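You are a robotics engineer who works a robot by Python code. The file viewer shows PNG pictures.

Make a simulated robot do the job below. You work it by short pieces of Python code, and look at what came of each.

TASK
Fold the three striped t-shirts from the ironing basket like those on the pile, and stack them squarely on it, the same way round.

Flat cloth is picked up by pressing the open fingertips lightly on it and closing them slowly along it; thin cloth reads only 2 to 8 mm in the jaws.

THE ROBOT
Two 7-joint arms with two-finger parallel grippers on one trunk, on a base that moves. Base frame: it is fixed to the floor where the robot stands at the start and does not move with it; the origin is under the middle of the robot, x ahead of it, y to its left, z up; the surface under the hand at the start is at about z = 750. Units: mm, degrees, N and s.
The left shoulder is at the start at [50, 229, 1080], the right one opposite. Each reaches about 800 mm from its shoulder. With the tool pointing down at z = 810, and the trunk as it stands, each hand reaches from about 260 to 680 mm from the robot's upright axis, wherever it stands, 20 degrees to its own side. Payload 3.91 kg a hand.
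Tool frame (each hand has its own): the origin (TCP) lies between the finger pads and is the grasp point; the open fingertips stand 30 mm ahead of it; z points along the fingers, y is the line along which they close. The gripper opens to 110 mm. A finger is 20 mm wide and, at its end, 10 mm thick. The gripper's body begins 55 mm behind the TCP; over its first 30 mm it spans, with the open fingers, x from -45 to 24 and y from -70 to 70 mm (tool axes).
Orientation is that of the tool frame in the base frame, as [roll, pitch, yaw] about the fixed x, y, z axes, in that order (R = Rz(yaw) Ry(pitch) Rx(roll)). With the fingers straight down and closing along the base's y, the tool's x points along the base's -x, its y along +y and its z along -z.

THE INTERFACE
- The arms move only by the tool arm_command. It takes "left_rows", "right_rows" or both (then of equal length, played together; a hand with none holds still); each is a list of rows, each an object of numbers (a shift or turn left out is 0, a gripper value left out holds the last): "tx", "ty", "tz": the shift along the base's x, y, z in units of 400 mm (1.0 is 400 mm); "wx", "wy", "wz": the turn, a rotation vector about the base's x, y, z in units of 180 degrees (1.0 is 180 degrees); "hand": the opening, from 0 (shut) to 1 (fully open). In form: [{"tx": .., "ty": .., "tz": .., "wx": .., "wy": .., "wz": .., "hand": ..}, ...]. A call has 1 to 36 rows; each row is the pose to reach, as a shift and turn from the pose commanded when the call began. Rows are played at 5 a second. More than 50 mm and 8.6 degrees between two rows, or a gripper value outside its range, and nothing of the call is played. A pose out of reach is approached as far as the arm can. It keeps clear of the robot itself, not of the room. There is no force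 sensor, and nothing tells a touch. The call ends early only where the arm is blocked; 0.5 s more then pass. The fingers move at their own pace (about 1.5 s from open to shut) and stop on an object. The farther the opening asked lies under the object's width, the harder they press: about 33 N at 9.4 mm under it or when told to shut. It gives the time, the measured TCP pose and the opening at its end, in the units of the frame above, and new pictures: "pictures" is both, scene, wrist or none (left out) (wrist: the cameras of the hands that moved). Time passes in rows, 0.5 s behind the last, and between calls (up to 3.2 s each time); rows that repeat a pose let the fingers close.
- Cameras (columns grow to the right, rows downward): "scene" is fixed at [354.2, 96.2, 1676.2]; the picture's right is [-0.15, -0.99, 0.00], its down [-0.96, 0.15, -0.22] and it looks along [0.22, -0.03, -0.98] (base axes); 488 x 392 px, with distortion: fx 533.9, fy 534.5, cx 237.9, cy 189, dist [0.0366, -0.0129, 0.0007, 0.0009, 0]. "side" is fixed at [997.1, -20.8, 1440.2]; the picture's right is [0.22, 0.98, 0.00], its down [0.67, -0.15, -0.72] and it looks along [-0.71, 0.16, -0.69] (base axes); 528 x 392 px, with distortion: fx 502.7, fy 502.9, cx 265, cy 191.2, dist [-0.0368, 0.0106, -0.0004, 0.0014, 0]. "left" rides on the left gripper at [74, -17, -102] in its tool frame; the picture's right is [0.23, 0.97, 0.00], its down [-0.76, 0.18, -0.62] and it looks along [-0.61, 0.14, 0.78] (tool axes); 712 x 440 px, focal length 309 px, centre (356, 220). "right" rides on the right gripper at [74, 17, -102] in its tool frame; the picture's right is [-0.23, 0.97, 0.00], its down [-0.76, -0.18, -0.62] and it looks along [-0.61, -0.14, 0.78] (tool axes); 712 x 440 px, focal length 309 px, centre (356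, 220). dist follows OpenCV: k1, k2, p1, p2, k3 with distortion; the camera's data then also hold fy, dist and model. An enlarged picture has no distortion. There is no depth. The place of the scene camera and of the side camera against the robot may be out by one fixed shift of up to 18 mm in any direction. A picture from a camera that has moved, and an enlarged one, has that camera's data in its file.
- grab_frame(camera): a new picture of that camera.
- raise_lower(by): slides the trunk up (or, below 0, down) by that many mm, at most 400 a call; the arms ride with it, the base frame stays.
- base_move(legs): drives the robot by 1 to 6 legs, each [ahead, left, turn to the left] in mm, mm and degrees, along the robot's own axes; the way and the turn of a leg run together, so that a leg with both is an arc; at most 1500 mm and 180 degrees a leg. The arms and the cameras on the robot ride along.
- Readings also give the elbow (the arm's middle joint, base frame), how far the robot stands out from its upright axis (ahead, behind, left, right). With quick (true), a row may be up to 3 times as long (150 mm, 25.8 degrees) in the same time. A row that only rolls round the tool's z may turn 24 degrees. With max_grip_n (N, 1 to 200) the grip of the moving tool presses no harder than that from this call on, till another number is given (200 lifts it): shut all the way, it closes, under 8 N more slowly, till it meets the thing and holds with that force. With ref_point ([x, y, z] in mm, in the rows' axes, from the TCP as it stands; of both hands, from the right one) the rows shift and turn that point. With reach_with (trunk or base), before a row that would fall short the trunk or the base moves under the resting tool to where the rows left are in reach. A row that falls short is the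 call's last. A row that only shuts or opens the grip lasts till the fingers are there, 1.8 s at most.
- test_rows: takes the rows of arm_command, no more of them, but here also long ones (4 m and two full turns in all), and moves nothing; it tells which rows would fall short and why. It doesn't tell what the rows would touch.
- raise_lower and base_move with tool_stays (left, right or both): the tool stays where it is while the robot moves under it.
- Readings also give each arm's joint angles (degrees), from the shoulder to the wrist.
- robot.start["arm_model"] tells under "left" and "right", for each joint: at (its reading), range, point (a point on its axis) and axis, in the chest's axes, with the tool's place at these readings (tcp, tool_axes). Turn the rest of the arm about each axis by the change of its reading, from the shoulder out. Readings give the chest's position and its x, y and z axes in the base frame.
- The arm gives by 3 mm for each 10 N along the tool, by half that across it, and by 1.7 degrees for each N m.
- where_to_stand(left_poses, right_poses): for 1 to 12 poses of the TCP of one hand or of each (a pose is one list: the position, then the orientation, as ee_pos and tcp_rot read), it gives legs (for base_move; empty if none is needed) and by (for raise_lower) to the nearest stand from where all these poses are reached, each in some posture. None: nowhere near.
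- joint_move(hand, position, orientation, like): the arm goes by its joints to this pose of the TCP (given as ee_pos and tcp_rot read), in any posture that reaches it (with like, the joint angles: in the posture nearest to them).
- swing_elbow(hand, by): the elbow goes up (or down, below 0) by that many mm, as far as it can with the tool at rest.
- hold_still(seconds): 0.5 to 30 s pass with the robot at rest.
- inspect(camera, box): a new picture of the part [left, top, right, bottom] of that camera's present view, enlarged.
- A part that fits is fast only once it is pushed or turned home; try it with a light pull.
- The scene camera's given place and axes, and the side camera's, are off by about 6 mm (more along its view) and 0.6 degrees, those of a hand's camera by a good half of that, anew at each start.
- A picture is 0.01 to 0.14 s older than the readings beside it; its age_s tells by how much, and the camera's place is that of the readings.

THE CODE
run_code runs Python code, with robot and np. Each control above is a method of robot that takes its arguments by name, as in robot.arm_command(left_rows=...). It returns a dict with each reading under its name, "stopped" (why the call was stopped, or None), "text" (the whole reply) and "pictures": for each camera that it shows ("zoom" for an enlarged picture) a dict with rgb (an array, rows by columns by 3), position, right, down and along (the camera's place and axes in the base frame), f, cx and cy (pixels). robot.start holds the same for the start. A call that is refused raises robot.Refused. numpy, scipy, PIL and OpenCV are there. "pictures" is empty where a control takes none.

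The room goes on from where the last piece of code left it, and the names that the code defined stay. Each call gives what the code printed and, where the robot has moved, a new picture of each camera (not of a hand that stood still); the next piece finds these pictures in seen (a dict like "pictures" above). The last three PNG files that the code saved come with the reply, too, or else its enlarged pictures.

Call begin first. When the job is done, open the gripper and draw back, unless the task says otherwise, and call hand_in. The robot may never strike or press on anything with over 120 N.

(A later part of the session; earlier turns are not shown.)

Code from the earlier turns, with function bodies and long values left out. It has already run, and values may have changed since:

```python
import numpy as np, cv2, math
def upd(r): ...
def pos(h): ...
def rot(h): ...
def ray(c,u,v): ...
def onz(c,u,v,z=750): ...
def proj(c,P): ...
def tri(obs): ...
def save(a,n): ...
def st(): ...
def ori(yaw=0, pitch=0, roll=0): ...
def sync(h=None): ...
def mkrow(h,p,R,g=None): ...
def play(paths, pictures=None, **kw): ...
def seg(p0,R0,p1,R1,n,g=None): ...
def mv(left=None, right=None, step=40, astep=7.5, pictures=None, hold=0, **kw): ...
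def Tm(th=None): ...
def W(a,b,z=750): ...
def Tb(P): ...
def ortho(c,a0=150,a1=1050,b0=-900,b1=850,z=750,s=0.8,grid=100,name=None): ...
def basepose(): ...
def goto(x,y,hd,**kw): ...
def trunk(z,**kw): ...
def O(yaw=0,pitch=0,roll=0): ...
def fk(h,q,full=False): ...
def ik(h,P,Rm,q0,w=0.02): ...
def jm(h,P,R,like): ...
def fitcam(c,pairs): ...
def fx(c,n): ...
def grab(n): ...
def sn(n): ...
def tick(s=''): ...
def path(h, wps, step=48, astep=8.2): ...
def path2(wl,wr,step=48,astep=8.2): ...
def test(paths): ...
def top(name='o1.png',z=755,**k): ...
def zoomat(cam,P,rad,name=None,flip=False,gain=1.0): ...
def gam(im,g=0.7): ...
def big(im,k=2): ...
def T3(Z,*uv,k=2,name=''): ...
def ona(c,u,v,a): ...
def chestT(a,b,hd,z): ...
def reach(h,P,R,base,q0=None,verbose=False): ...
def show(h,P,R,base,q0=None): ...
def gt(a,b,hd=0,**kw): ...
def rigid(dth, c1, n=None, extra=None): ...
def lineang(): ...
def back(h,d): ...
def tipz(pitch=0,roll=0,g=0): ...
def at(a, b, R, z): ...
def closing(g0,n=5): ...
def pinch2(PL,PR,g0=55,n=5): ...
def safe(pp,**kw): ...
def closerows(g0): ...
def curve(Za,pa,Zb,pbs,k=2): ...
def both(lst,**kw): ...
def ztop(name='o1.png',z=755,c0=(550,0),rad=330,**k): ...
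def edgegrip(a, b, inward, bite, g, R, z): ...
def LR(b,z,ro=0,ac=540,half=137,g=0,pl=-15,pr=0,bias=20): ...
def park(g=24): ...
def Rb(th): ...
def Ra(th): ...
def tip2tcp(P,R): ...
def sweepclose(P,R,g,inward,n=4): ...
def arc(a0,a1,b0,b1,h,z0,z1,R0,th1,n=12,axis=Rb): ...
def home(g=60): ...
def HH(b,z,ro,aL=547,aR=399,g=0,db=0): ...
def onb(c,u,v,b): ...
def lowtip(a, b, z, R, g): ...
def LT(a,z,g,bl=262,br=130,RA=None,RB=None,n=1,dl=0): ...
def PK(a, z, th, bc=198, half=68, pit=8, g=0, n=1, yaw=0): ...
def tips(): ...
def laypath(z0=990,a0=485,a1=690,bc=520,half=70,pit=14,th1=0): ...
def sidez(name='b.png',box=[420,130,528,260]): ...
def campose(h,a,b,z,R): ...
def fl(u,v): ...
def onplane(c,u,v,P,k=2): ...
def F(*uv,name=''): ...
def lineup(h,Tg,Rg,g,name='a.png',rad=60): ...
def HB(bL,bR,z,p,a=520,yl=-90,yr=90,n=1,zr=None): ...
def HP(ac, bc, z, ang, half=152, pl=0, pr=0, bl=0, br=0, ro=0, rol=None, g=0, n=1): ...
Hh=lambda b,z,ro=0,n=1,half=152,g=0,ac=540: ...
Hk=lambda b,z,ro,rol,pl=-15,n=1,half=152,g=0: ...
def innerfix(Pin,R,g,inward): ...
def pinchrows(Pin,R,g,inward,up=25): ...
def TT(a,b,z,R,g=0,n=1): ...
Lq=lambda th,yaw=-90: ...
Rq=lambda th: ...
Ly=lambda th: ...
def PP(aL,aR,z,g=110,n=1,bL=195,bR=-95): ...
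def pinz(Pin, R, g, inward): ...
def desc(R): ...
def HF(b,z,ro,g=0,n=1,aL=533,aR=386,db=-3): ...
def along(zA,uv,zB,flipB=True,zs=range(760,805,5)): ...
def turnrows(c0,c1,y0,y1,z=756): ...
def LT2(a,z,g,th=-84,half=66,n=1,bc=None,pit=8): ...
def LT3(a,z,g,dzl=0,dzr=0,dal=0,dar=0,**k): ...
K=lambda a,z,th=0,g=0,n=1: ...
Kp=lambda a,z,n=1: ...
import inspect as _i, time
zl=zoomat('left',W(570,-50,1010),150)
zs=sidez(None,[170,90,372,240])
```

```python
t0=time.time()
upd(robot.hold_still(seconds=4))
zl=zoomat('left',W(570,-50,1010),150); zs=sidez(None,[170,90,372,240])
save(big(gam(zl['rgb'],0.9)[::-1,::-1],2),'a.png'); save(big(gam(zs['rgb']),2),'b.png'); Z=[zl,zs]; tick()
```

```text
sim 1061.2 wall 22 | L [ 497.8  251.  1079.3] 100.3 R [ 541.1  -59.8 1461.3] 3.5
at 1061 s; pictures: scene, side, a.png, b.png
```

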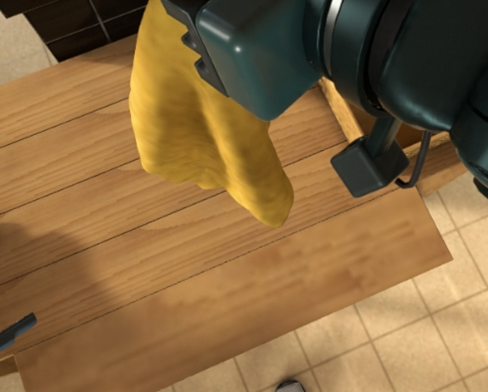

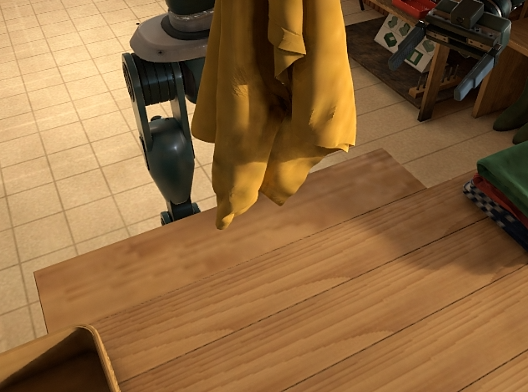

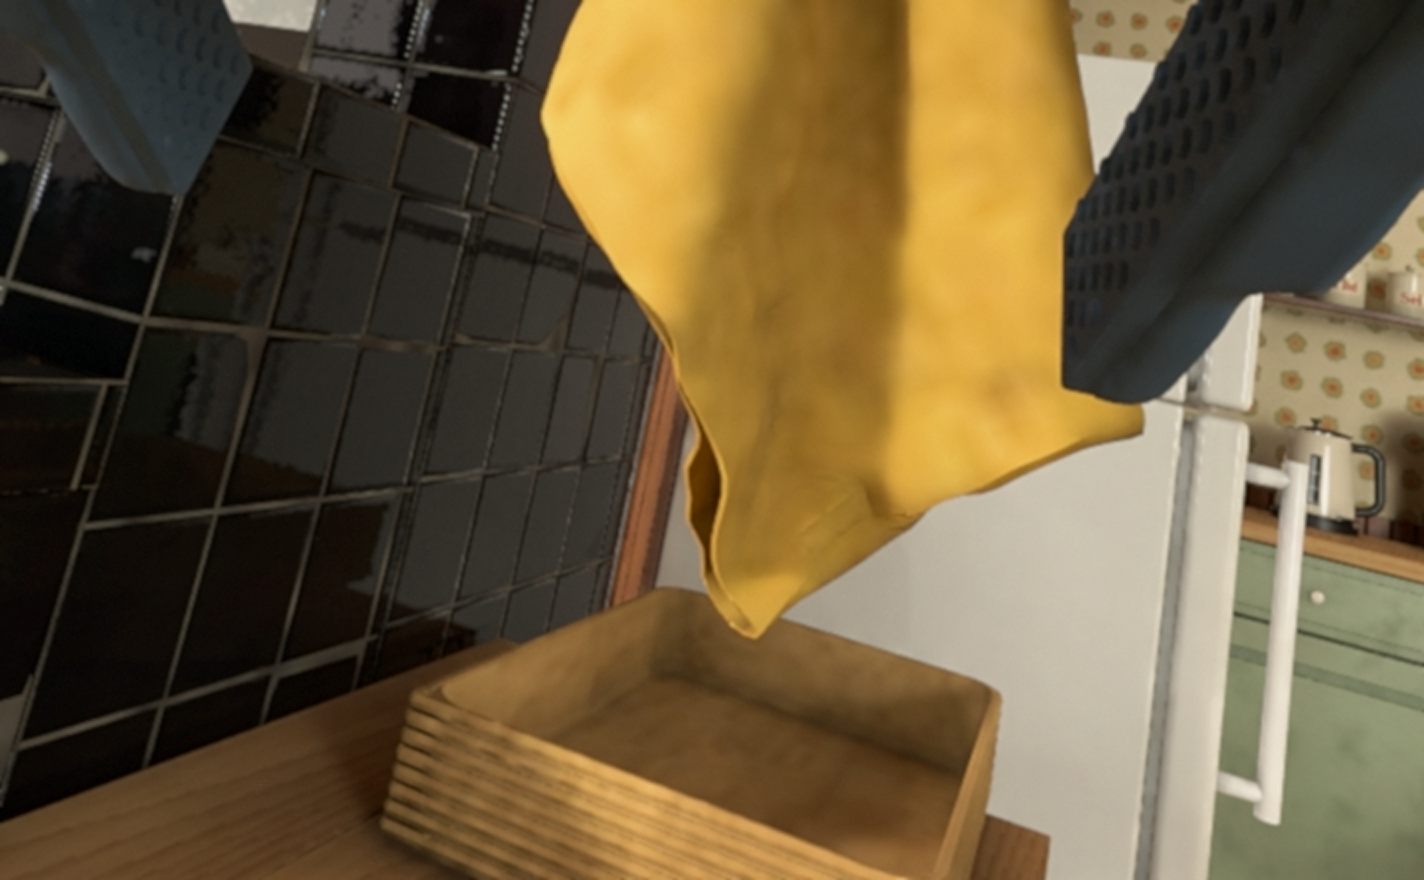

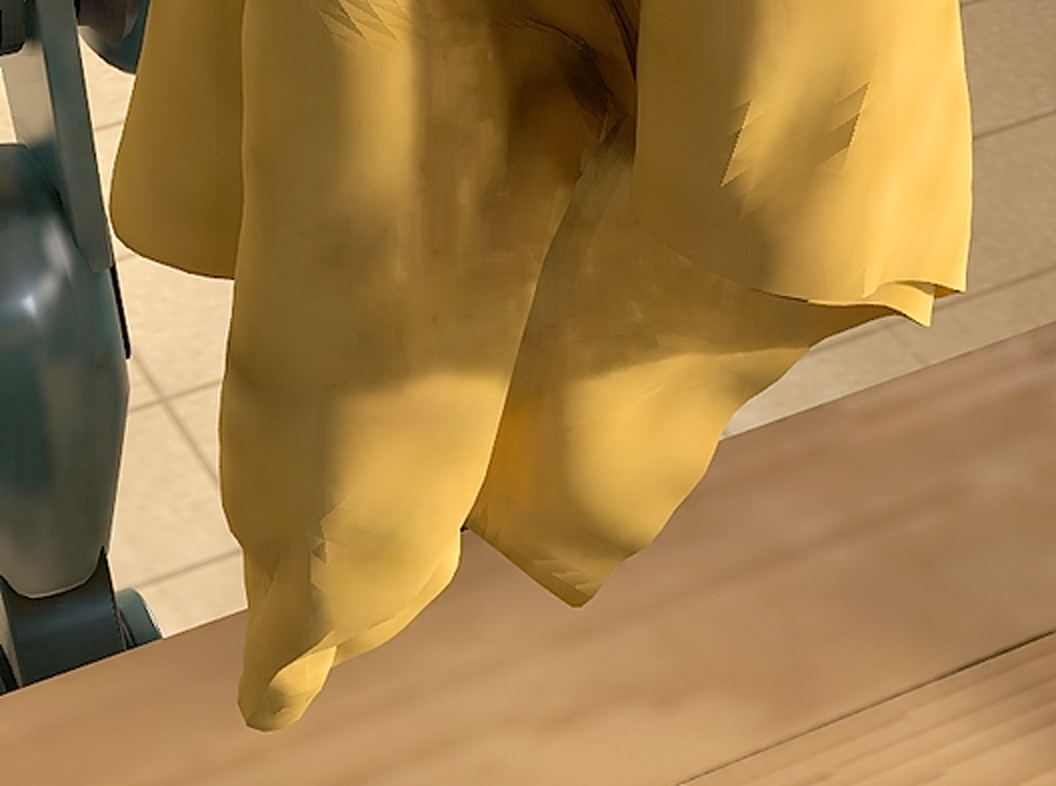

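```python
C=T3(Z,fl(755,637),(580,606),name='corner')
def epi(zA,uvA,zB,ds,k=2):
    o,d=ray(zA,uvA[0]/k,uvA[1]/k)
    for t in ds:
        P=o+d*t; print('  ',t,np.round(Tb(P)),np.round(proj(zB,P)[0]*k))
print('hem pt'); epi(zl,fl(690,470),zs,range(330,460,20))
print('hem pt2'); epi(zl,fl(542,120),zs,range(300,420,20))
print('seam pt'); epi(zl,fl(900,530),zs,range(340,460,20))
print('seam end'); epi(zl,fl(1143,430),zs,range(400,520,20))
```

```text
corner [540.1 -25.2 964.6] [2.7 2.7]
hem pt
   330 [ 545.   52. 1017.] [851. 364.]
   350 [ 550.   33. 1015.] [799. 406.]
   370 [ 556.   14. 1013.] [746. 449.]
   390 [ 562.   -5. 1010.] [692. 494.]
   410 [ 567.  -24. 1008.] [636. 540.]
   430 [ 573.  -43. 1006.] [579. 587.]
   450 [ 579.  -62. 1003.] [520. 635.]
hem pt2
   300 [ 584.  101. 1094.] [1153.  144.]
   320 [ 593.   83. 1096.] [1117.  176.]
   340 [ 602.   65. 1099.] [1080.  210.]
   360 [ 611.   47. 1102.] [1041.  244.]
   380 [ 620.   30. 1104.] [1000.  281.]
   400 [ 629.   12. 1107.] [957. 320.]
seam pt
   340 [ 493.   31. 1014.] [677. 286.]
   360 [ 496.   11. 1012.] [617. 320.]
   380 [ 498.   -8. 1009.] [556. 355.]
   400 [ 501.  -28. 1007.] [494. 390.]
   420 [ 503.  -48. 1004.] [430. 426.]
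   440 [ 506.  -67. 1002.] [365. 463.]
seam end
   400 [ 437.  -34. 1051.] [361. 130.]
   420 [ 437.  -54. 1051.] [290. 150.]
   440 [ 436.  -74. 1050.] [219. 170.]
   460 [ 435.  -94. 1050.] [145. 191.]
   480 [ 435. -114. 1050.] [ 71. 212.]
   500 [ 434. -134. 1050.] [ -5. 234.]
at 1061 s; pictures: none, as the robot has not moved
```

```python
t0=time.time()
safe({'right':path('right',[(W(520,-40,1330),O(-5,55),0,8)])})
upd(robot.hold_still(seconds=2))
zs=sidez(None,[150,0,440,215]); save(big(gam(zs['rgb']),2),'b.png')
save(big(grab('left')['rgb'][::-1,::-1],2),'a.png'); tick()
```

```text
sim 1065.3 wall 41 | L [ 497.8  251.  1079.3] 100.3 R [ 520.1  -41.6 1331.3] 3.5
at 1067 s; pictures: scene, right, side, b.png, a.png
```

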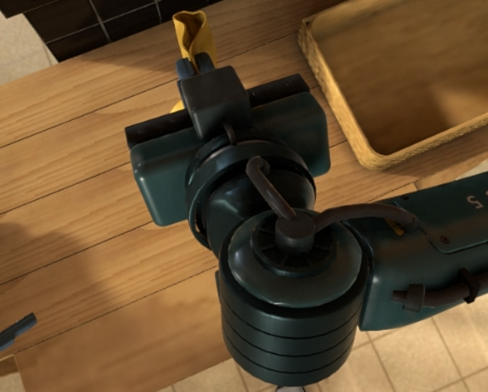

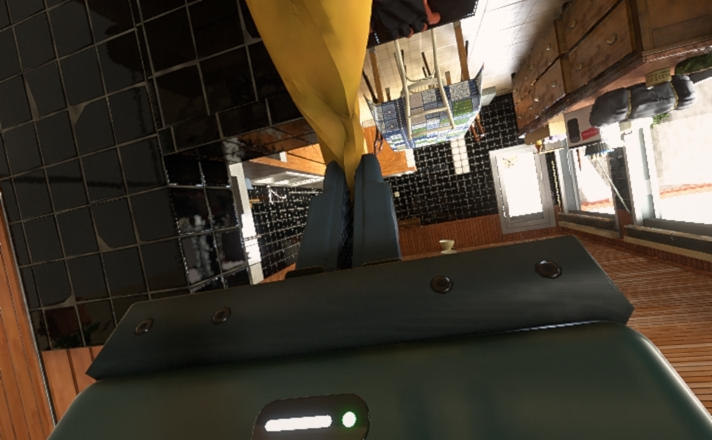

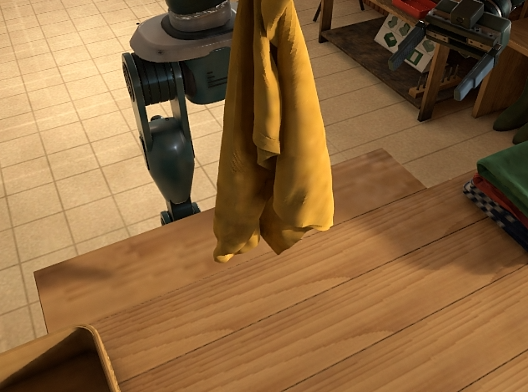

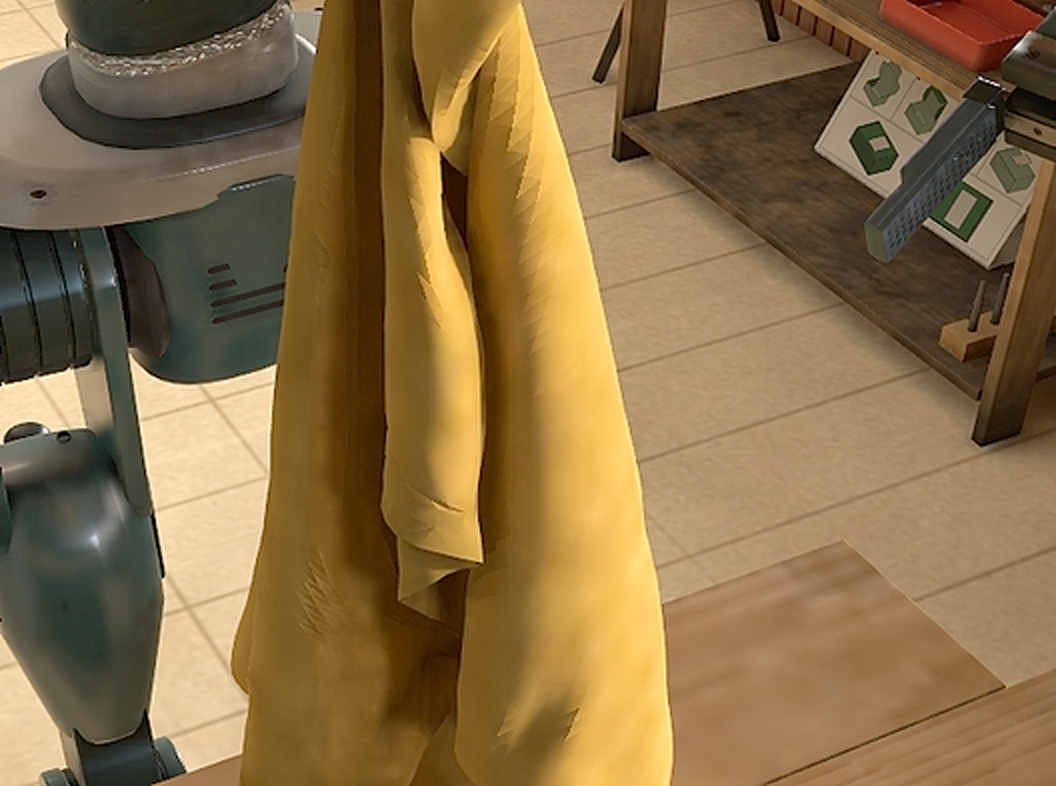

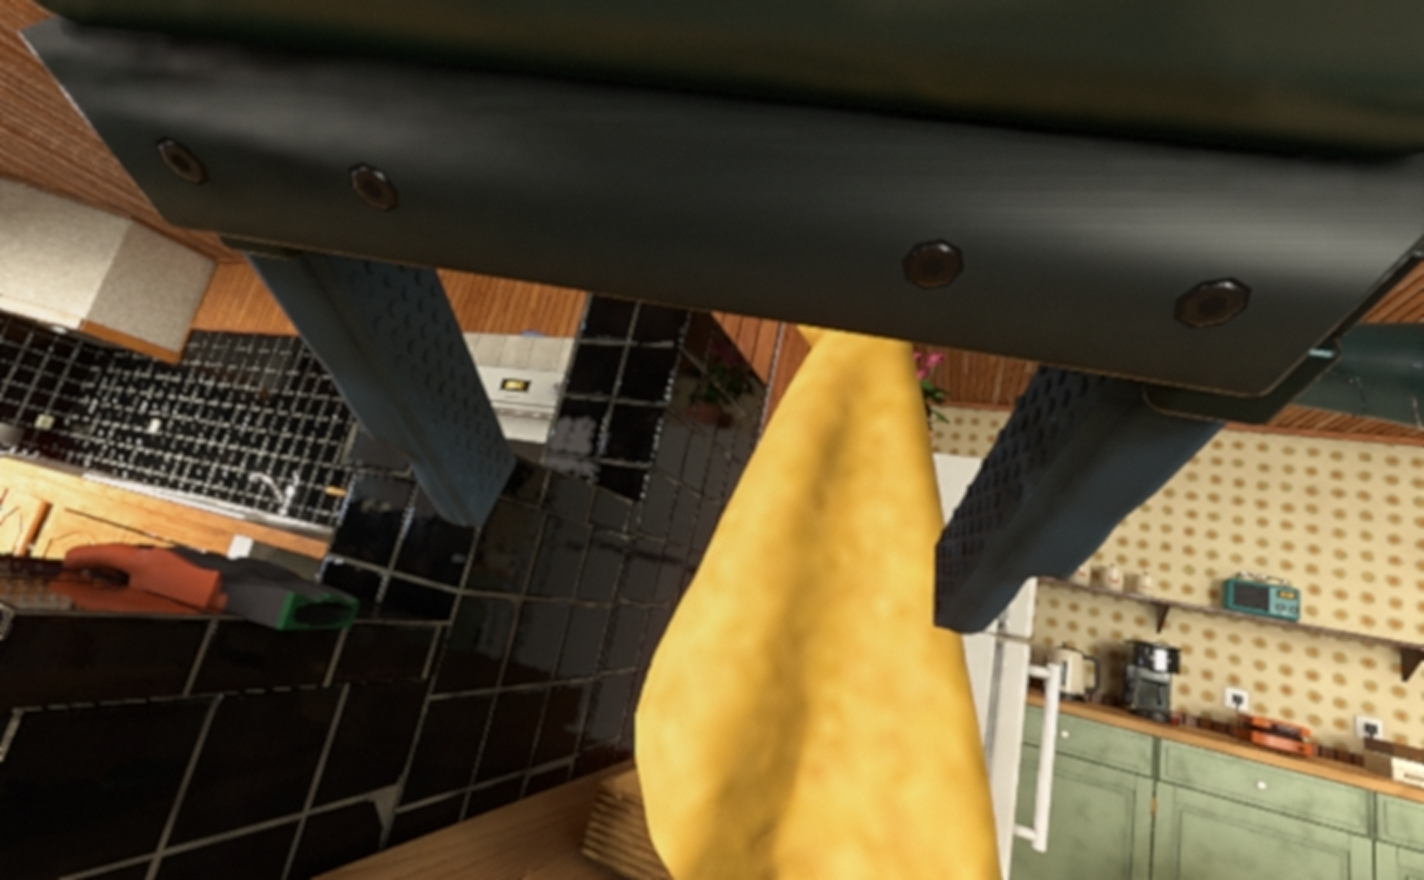

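```python
t0=time.time()
pp={'right':path('right',[(W(560,-30,1455),O(-22,65),0,8)])}
test(pp)
pl={'left':path('left',[(W(430,130,1000),O(-40,80),60)])}; test(pl)
safe(pp); safe(pl); upd(robot.hold_still(seconds=3))
zl=zoomat('left',W(570,0,1010),130); zs=sidez(None,[190,100,392,250])
save(big(gam(zl['rgb'],0.9)[::-1,::-1],2),'a.png'); save(big(gam(zs['rgb']),2),'b.png'); Z=[zl,zs]; tick()
```

```text
every row is in reach
every row is in reach
 sim 1074.2 wall 59 | L [ 429.3  128.8 1002.6] 60.3 R [ 557.5  -29.1 1454.9] 3.1
at 1074 s; pictures: scene, right, left, side, a.png, b.png
```

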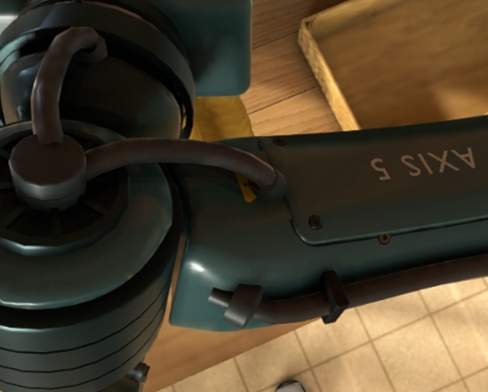

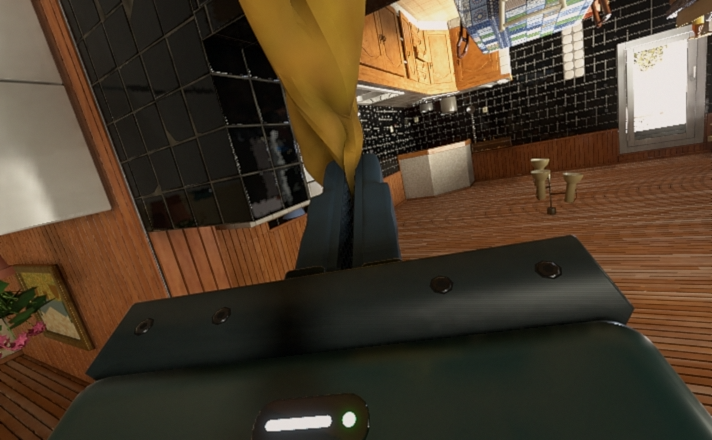

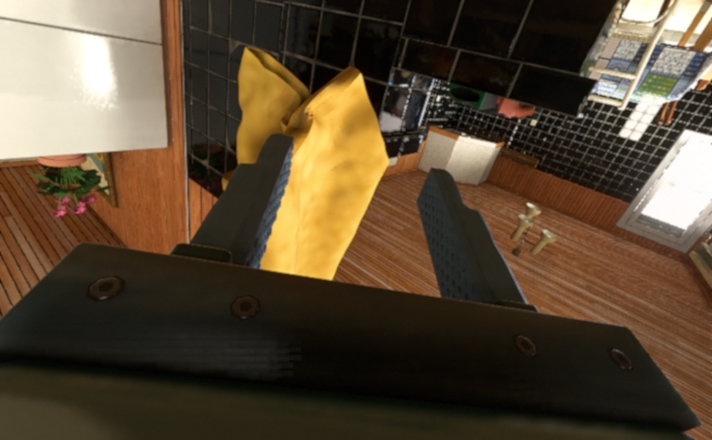

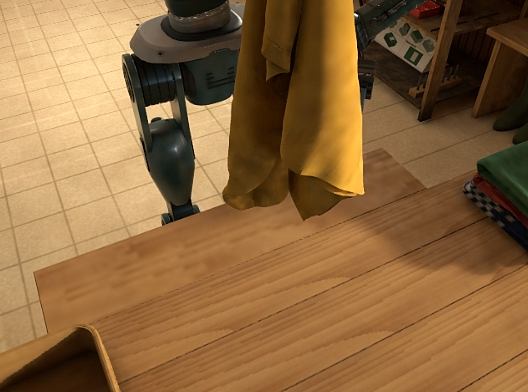

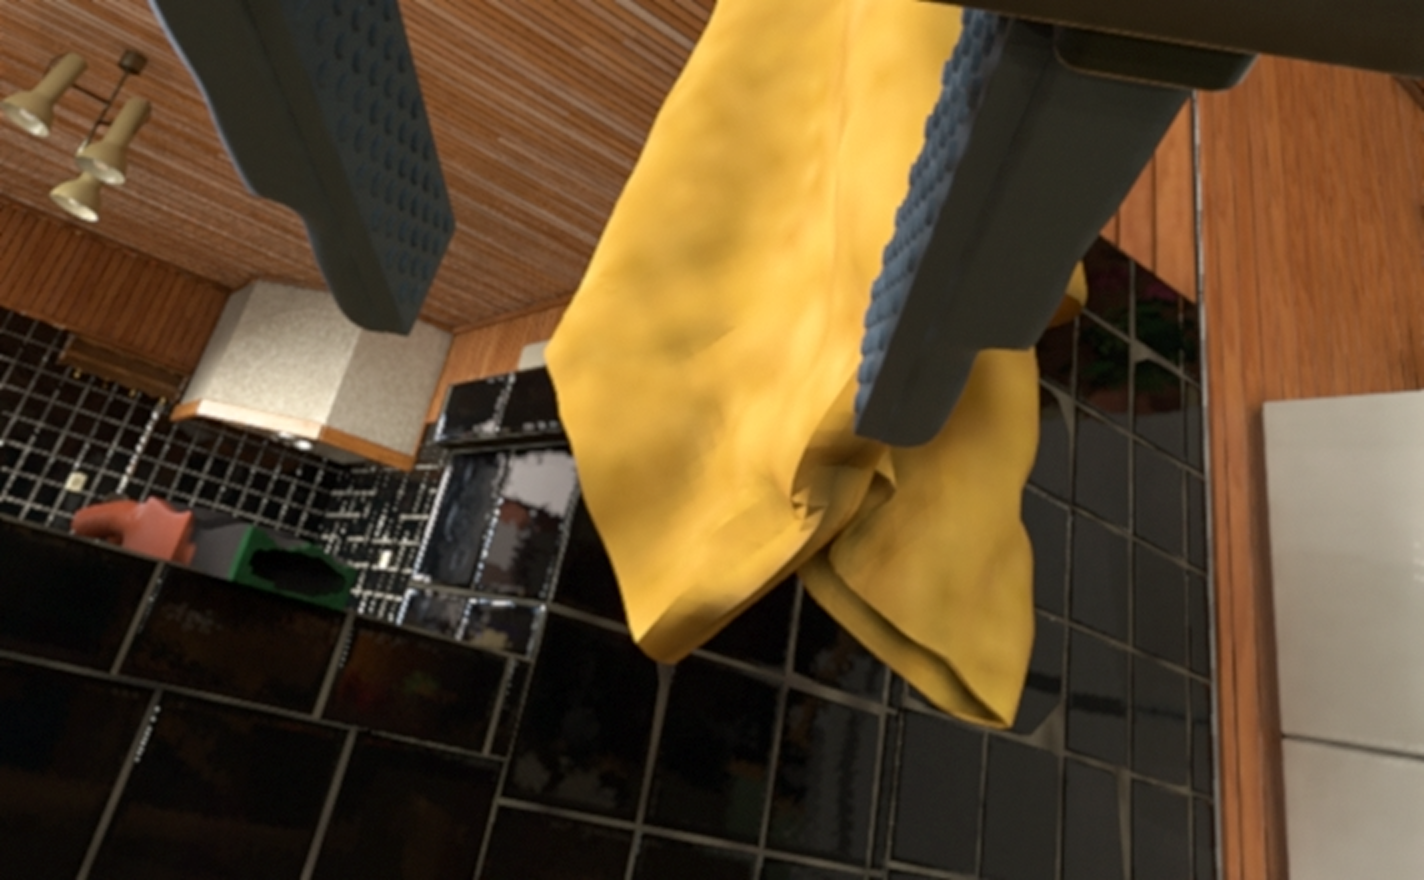

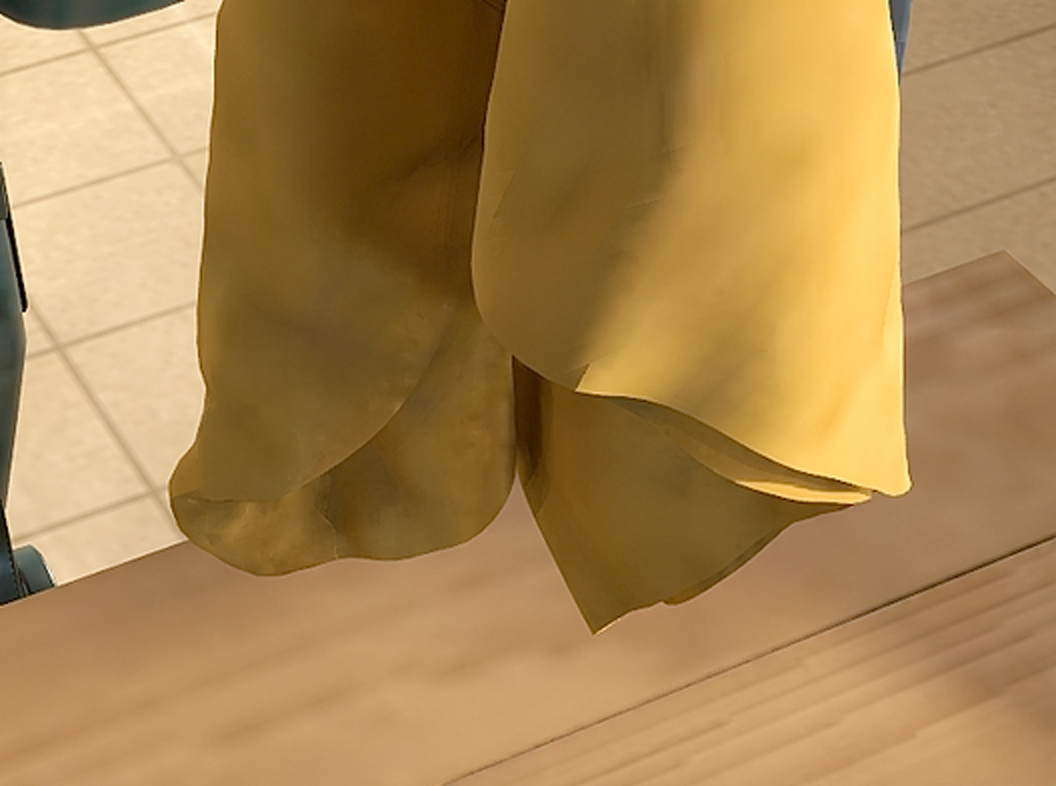

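```python
C=T3(Z,fl(670,662),(595,633),name='corner')
T3(Z,fl(546,350),(910,490),name='hem far')
print('seam pt'); epi(zl,fl(800,570),zs,range(230,330,15))
print('hem pt'); epi(zl,fl(600,540),zs,range(290,400,15))
```

```text
corner [578.3  -8.  958.5] [1.3 1.3]
hem far [ 641.7   26.4 1047. ] [0.9 0.9]
seam pt
   230 [496.  30. 978.] [566. 343.]
   245 [506.  20. 980.] [554. 371.]
   260 [517.   9. 982.] [541. 401.]
   275 [528.  -1. 984.] [527. 431.]
   290 [538. -12. 986.] [514. 463.]
   305 [549. -22. 988.] [499. 495.]
   320 [560. -32. 991.] [484. 529.]
hem pt
   290 [572.  30. 982.] [721. 505.]
   305 [585.  22. 984.] [722. 541.]
   320 [597.  14. 986.] [722. 578.]
   335 [610.   5. 988.] [722. 616.]
   350 [622.  -3. 989.] [722. 657.]
   365 [635. -11. 991.] [723. 698.]
   380 [647. -19. 993.] [723. 742.]
   395 [659. -28. 995.] [723. 787.]
at 1074 s; pictures: none, as the robot has not moved
```

```python
t0=time.time()
Rg=O(-18,95); Tg=W(592,-6,978); dg=Rg.apply([0,0,1]); g=62
pp={'left':path('left',[(tip2tcp(Tg-dg*110-[0,0,25],Rg),Rg,g),(tip2tcp(Tg,Rg),Rg,g)])}; test(pp)
safe({'left':path('left',[(tip2tcp(Tg-dg*110-[0,0,25],Rg),Rg,g)])}); upd(robot.hold_still(seconds=2))
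zl=lineup('left',Tg,Rg,g,'a.png',70)
zs=sidez(None,[250,150,372,240]); im=np.ascontiguousarray(gam(zs['rgb']))
def mark(z,im,Tg,Rg,g):
    dg=Rg.apply([0,0,1]); y=Rg.apply([0,1,0])
    for s in (-1,1):
        pts=proj(z,np.array([Tg-dg*k+y*s*g/2 for k in (55,30,0)])).astype(int)
        cv2.polylines(im,[pts.reshape(-1,1,2)],False,(255,0,0),1)
        for q in pts[1:]: cv2.circle(im,tuple(int(x) for x in q),2,(255,0,0),-1)
    return im
save(big(mark(zs,im,Tg,Rg,g),2),'b.png'); Z=[zl,zs]; tick()
```

```text
every row is in reach
 sim 1077.7 wall 24 | L [459.4  37.2 939.9] 62.6 R [ 557.5  -29.1 1454.9] 3.1
at 1078 s; pictures: scene, left, side, a.png, b.png
```

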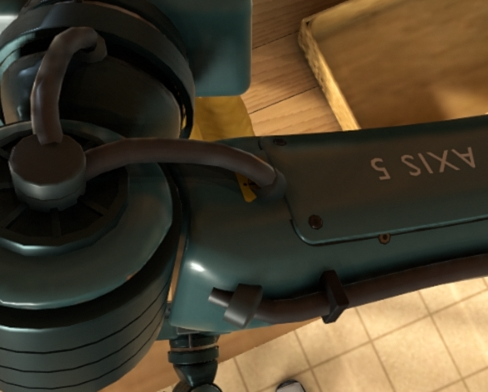

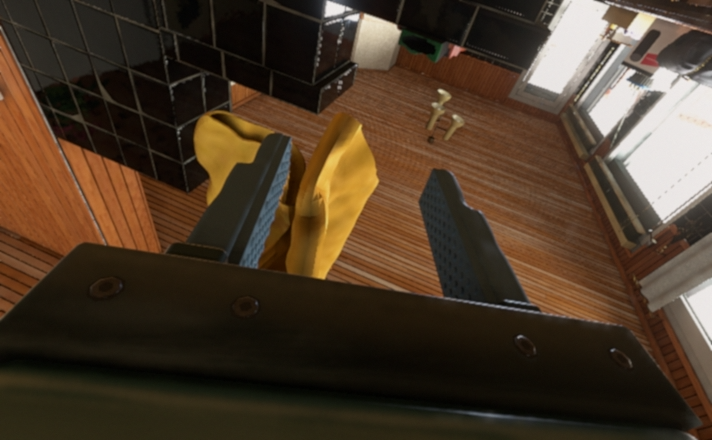

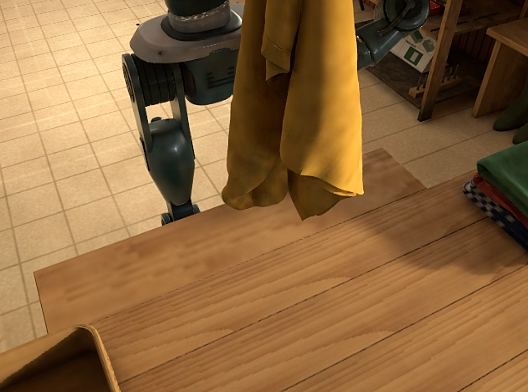

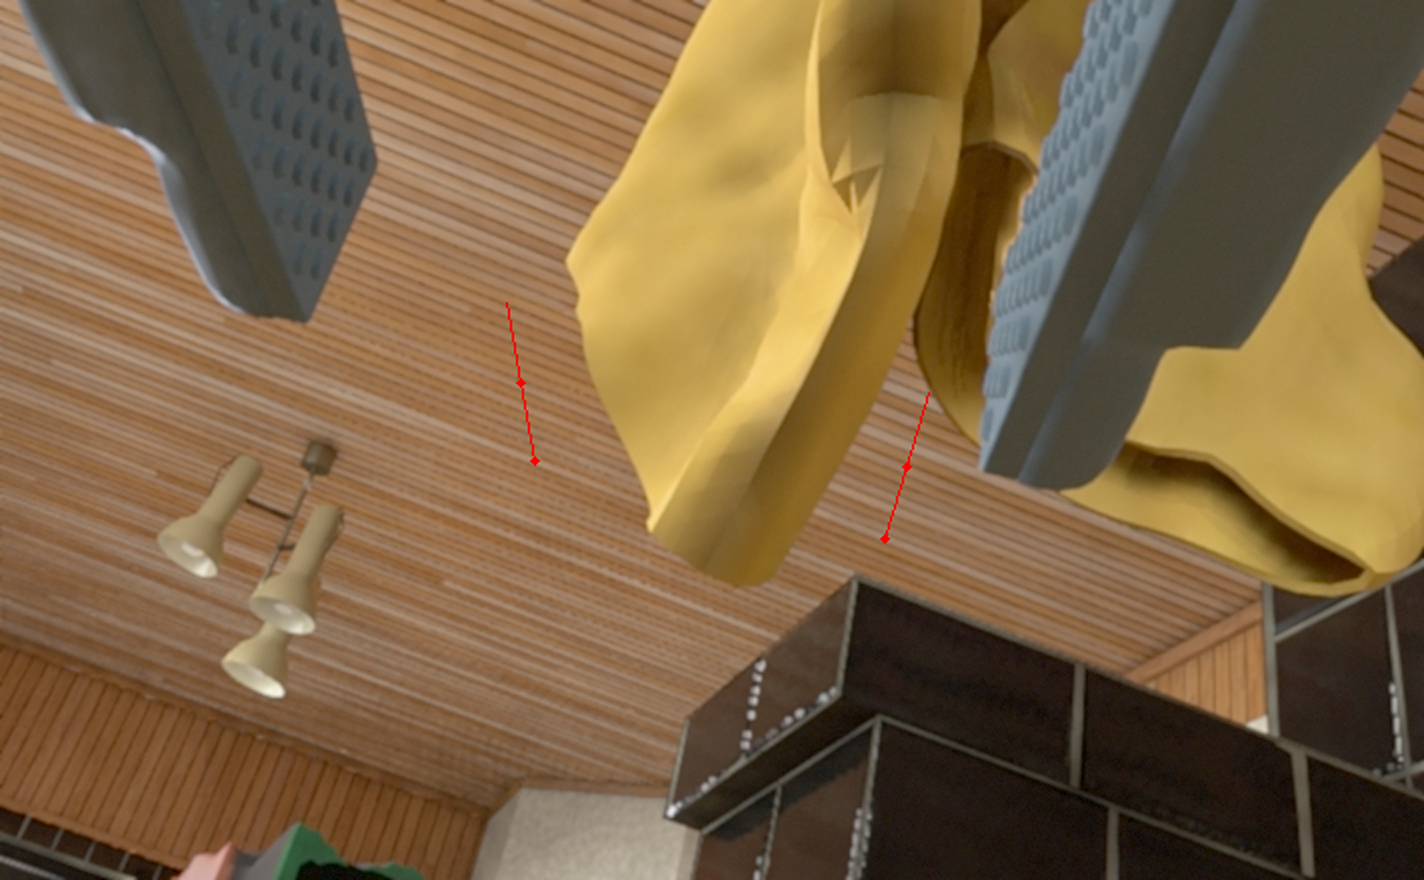

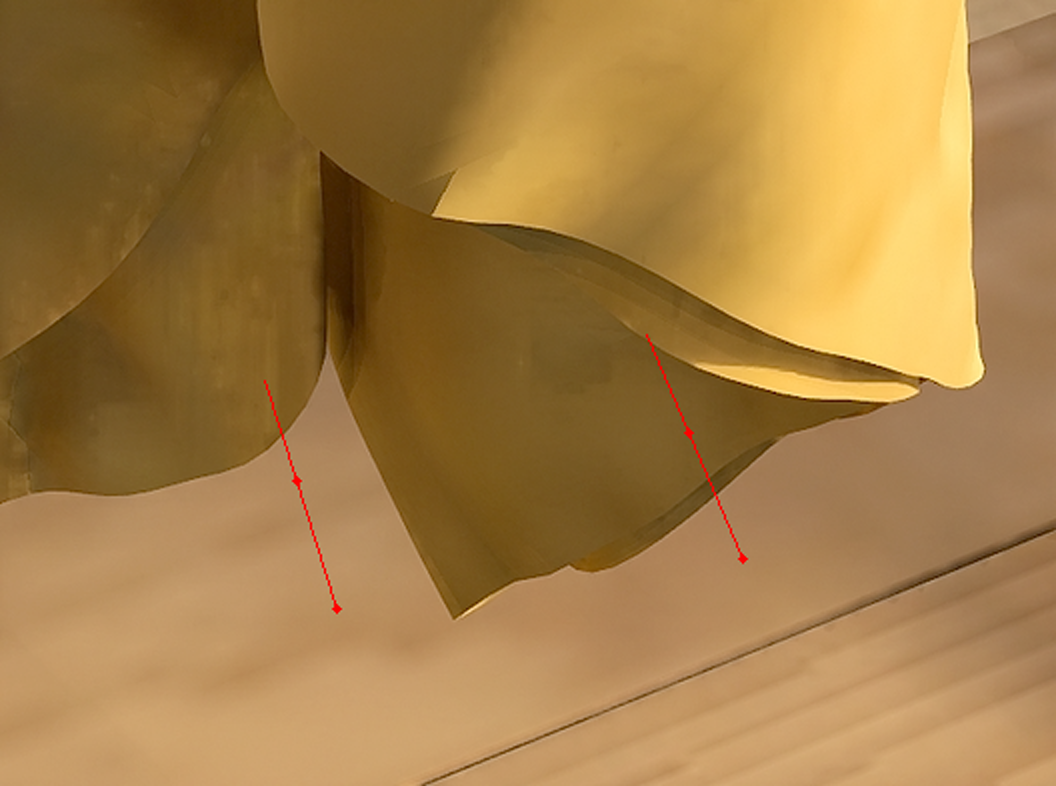

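```python
t0=time.time()
Tg=W(594,-5,980); Pt=tip2tcp(Tg,Rg)
safe({'left':path('left',[(Pt-dg*25-[0,0,38],Rg,g,3),(Pt-[0,0,10],Rg,g,2),(Pt,Rg,g,2),(Pt,Rg,30),(Pt,Rg,0,2)])})
zl=zoomat('left',Pt,70); save(big(gam(zl['rgb'])[::-1,::-1],1),'a.png'); sidez('b.png',[250,150,372,240]); tick()
```

```text
sim 1089.7 wall 71 | L [567.1   2.8 978. ] 3.1 R [ 557.5  -29.1 1454.9] 3.1
at 1090 s; pictures: scene, left, side, a.png, b.png
```

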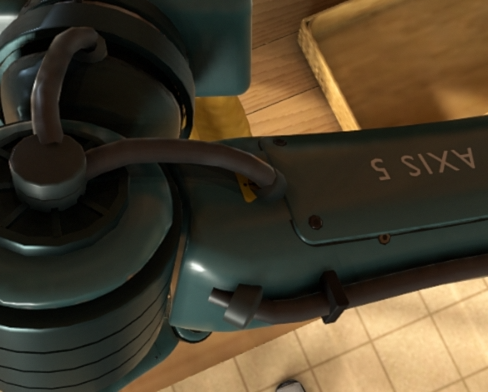

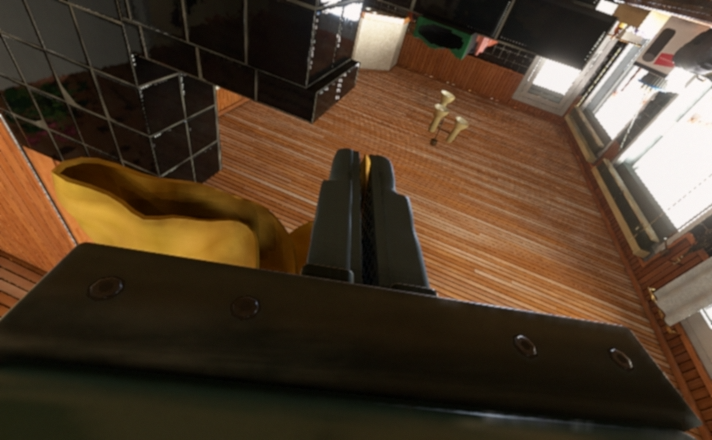

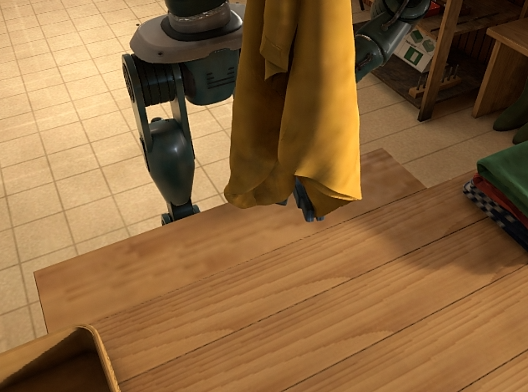

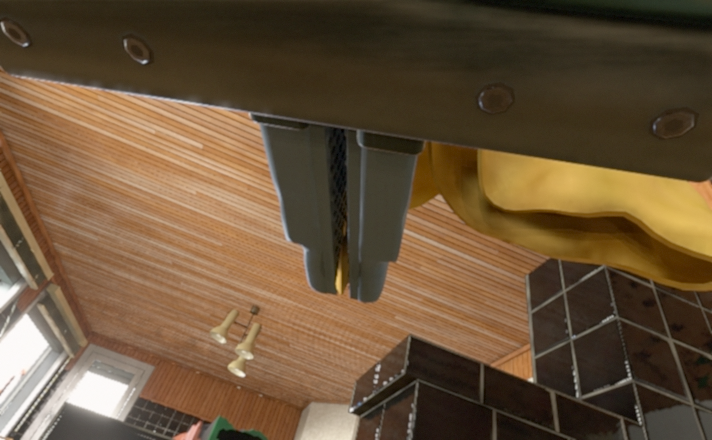

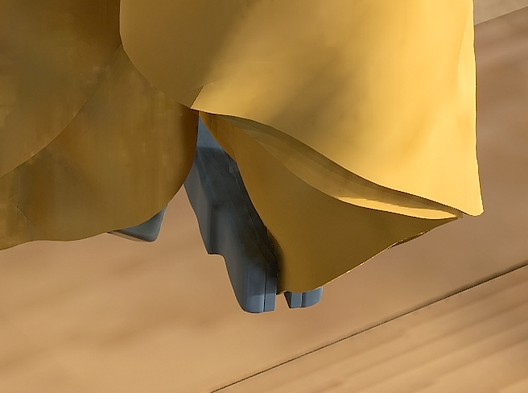

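```python
t0=time.time()
lst=[((W(550,110,1010),O(-35,80),0),(W(555,-80,1420),O(-10,60),0)),
     ((W(530,210,1130),O(-60,50),0),(W(545,-140,1340),O(10,50),0)),
     ((W(500,240,1230),O(-80,25),0),(W(520,-190,1200),O(30,35),0))]
safe(both(lst,step=35)); upd(robot.hold_still(seconds=1.5)); tick()
save(big(gam(grab('side')['rgb']),2),'b.png')
```

```text
sim 1095.3 wall 54 | L [ 500.4  242.2 1228.4] 3.1 R [ 516.6 -190.1 1198.9] 3.1
at 1095 s; pictures: scene, right, left, side, b.png
```

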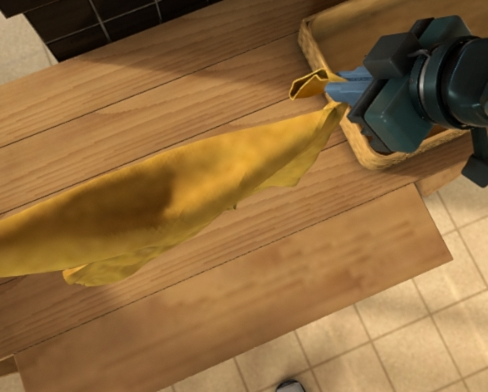

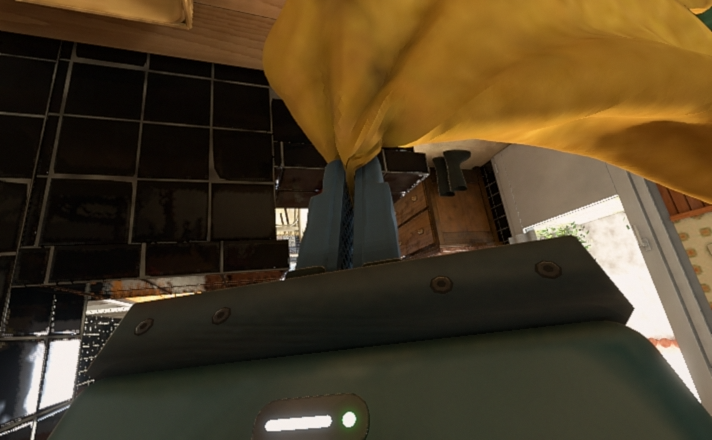

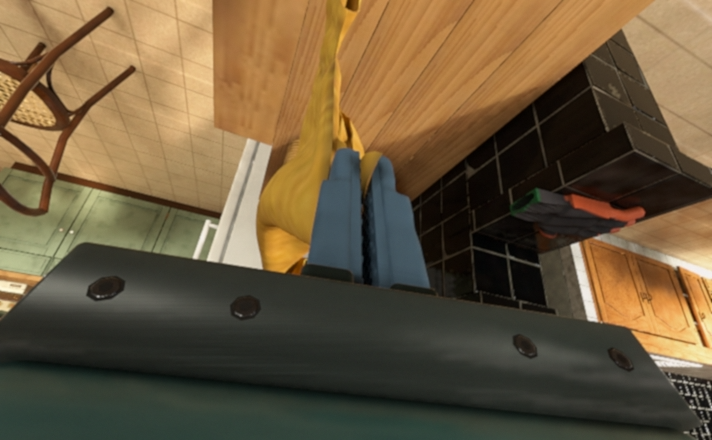

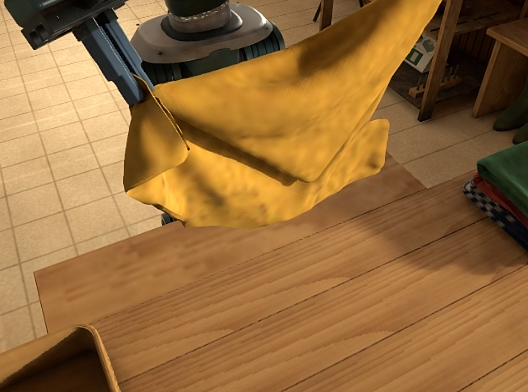

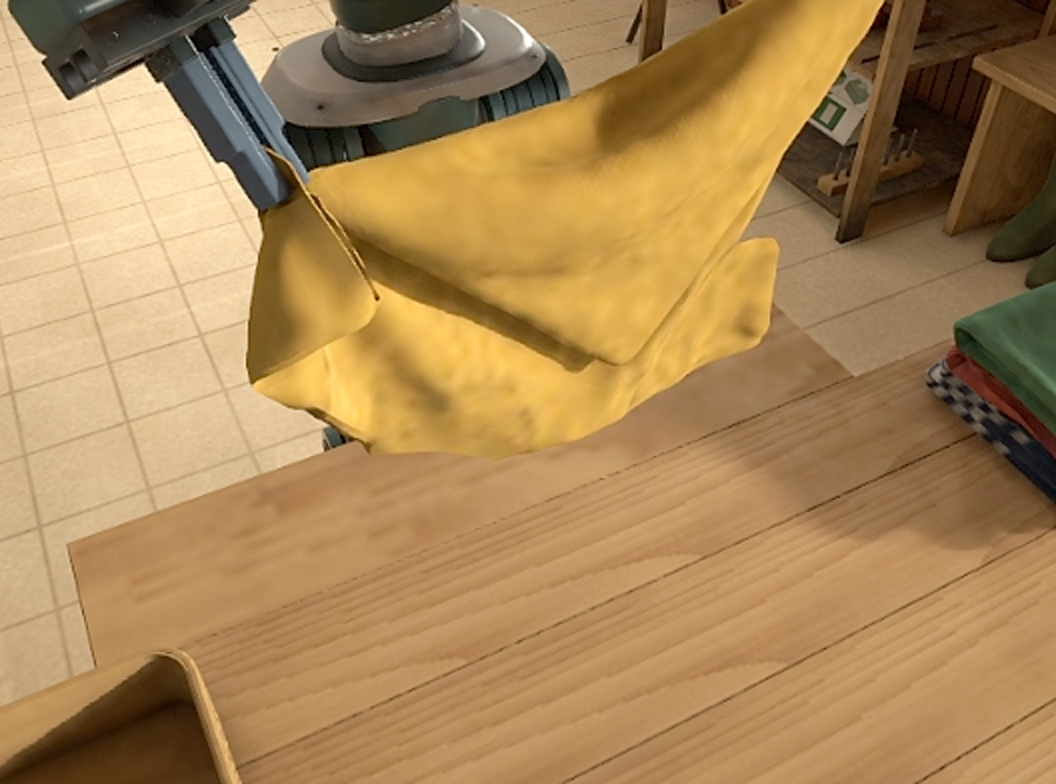

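```python
zs=sidez(None,[120,170,220,245]); save(big(gam(zs['rgb']),2),'b.png')
import linecache
for f in (HB,HP,Hh,Hk,HF,PP,turnrows):
    print('#####',f.__code__.co_filename)
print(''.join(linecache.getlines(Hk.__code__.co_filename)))
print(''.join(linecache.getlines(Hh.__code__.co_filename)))
```

```text
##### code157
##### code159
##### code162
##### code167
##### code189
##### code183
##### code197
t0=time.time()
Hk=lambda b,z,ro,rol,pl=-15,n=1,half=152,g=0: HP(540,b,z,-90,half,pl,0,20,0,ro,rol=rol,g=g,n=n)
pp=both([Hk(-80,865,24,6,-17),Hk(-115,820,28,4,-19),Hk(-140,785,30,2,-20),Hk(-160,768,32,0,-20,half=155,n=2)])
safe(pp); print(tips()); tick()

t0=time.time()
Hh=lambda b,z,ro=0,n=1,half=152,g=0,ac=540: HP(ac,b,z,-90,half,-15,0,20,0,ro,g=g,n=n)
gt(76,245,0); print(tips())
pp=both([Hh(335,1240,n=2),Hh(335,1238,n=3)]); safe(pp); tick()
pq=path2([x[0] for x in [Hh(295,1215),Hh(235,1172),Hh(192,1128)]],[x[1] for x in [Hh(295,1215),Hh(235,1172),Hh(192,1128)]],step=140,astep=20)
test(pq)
at 1095 s; pictures: b.png
```

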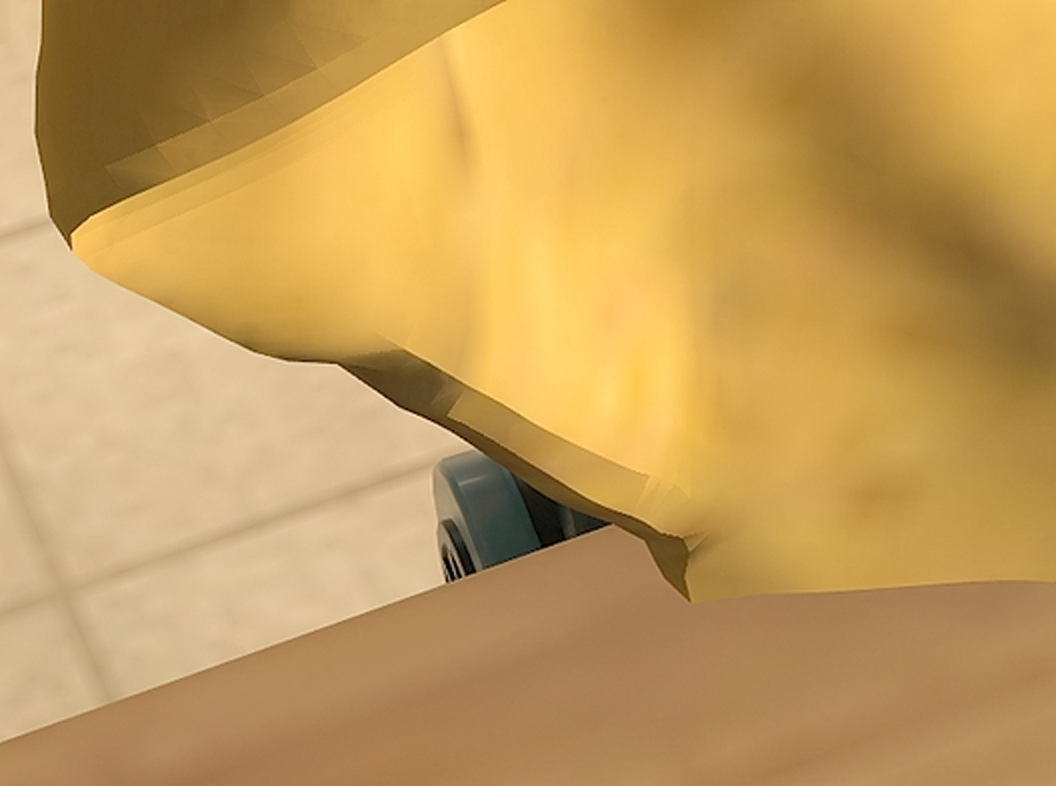

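```python
t0=time.time()
RlA=O(-70,50); RrA=O(40,40)
lst=[(TT(510,140,1340,RlA),TT(535,-110,1150,RrA)),
     (TT(510,90,1390,RlA),TT(535,-50,1080,RrA)),
     (TT(510,90,1392,RlA),TT(535,-48,1078,RrA,14)),
     (TT(510,90,1394,RlA),TT(535,-55,1080,RrA,28)),
     (TT(510,90,1395,RlA),TT(520,-130,1130,RrA,60)),
     (TT(510,90,1395,RlA),(campose('right',440,-300,1150,O(70,65)),O(70,65),110))]
safe(both(lst,step=40)); upd(robot.hold_still(seconds=2.0))
Pt=pos('left')+rot('left').apply([0,0,30])
z1=zoomat('right',Pt+[0,0,-290],300); save(big(gam(z1['rgb'][::-1,::-1]),2),'a.png'); save(big(gam(grab('side')['rgb']),2),'b.png'); tick()
```

```text
sim 1101.4 wall 70 | L [ 502.4  111.5 1412.7] 3.1 R [ 496.  -188.4 1174.1] 110.2
at 1103 s; pictures: scene, right, left, side, a.png, b.png
```

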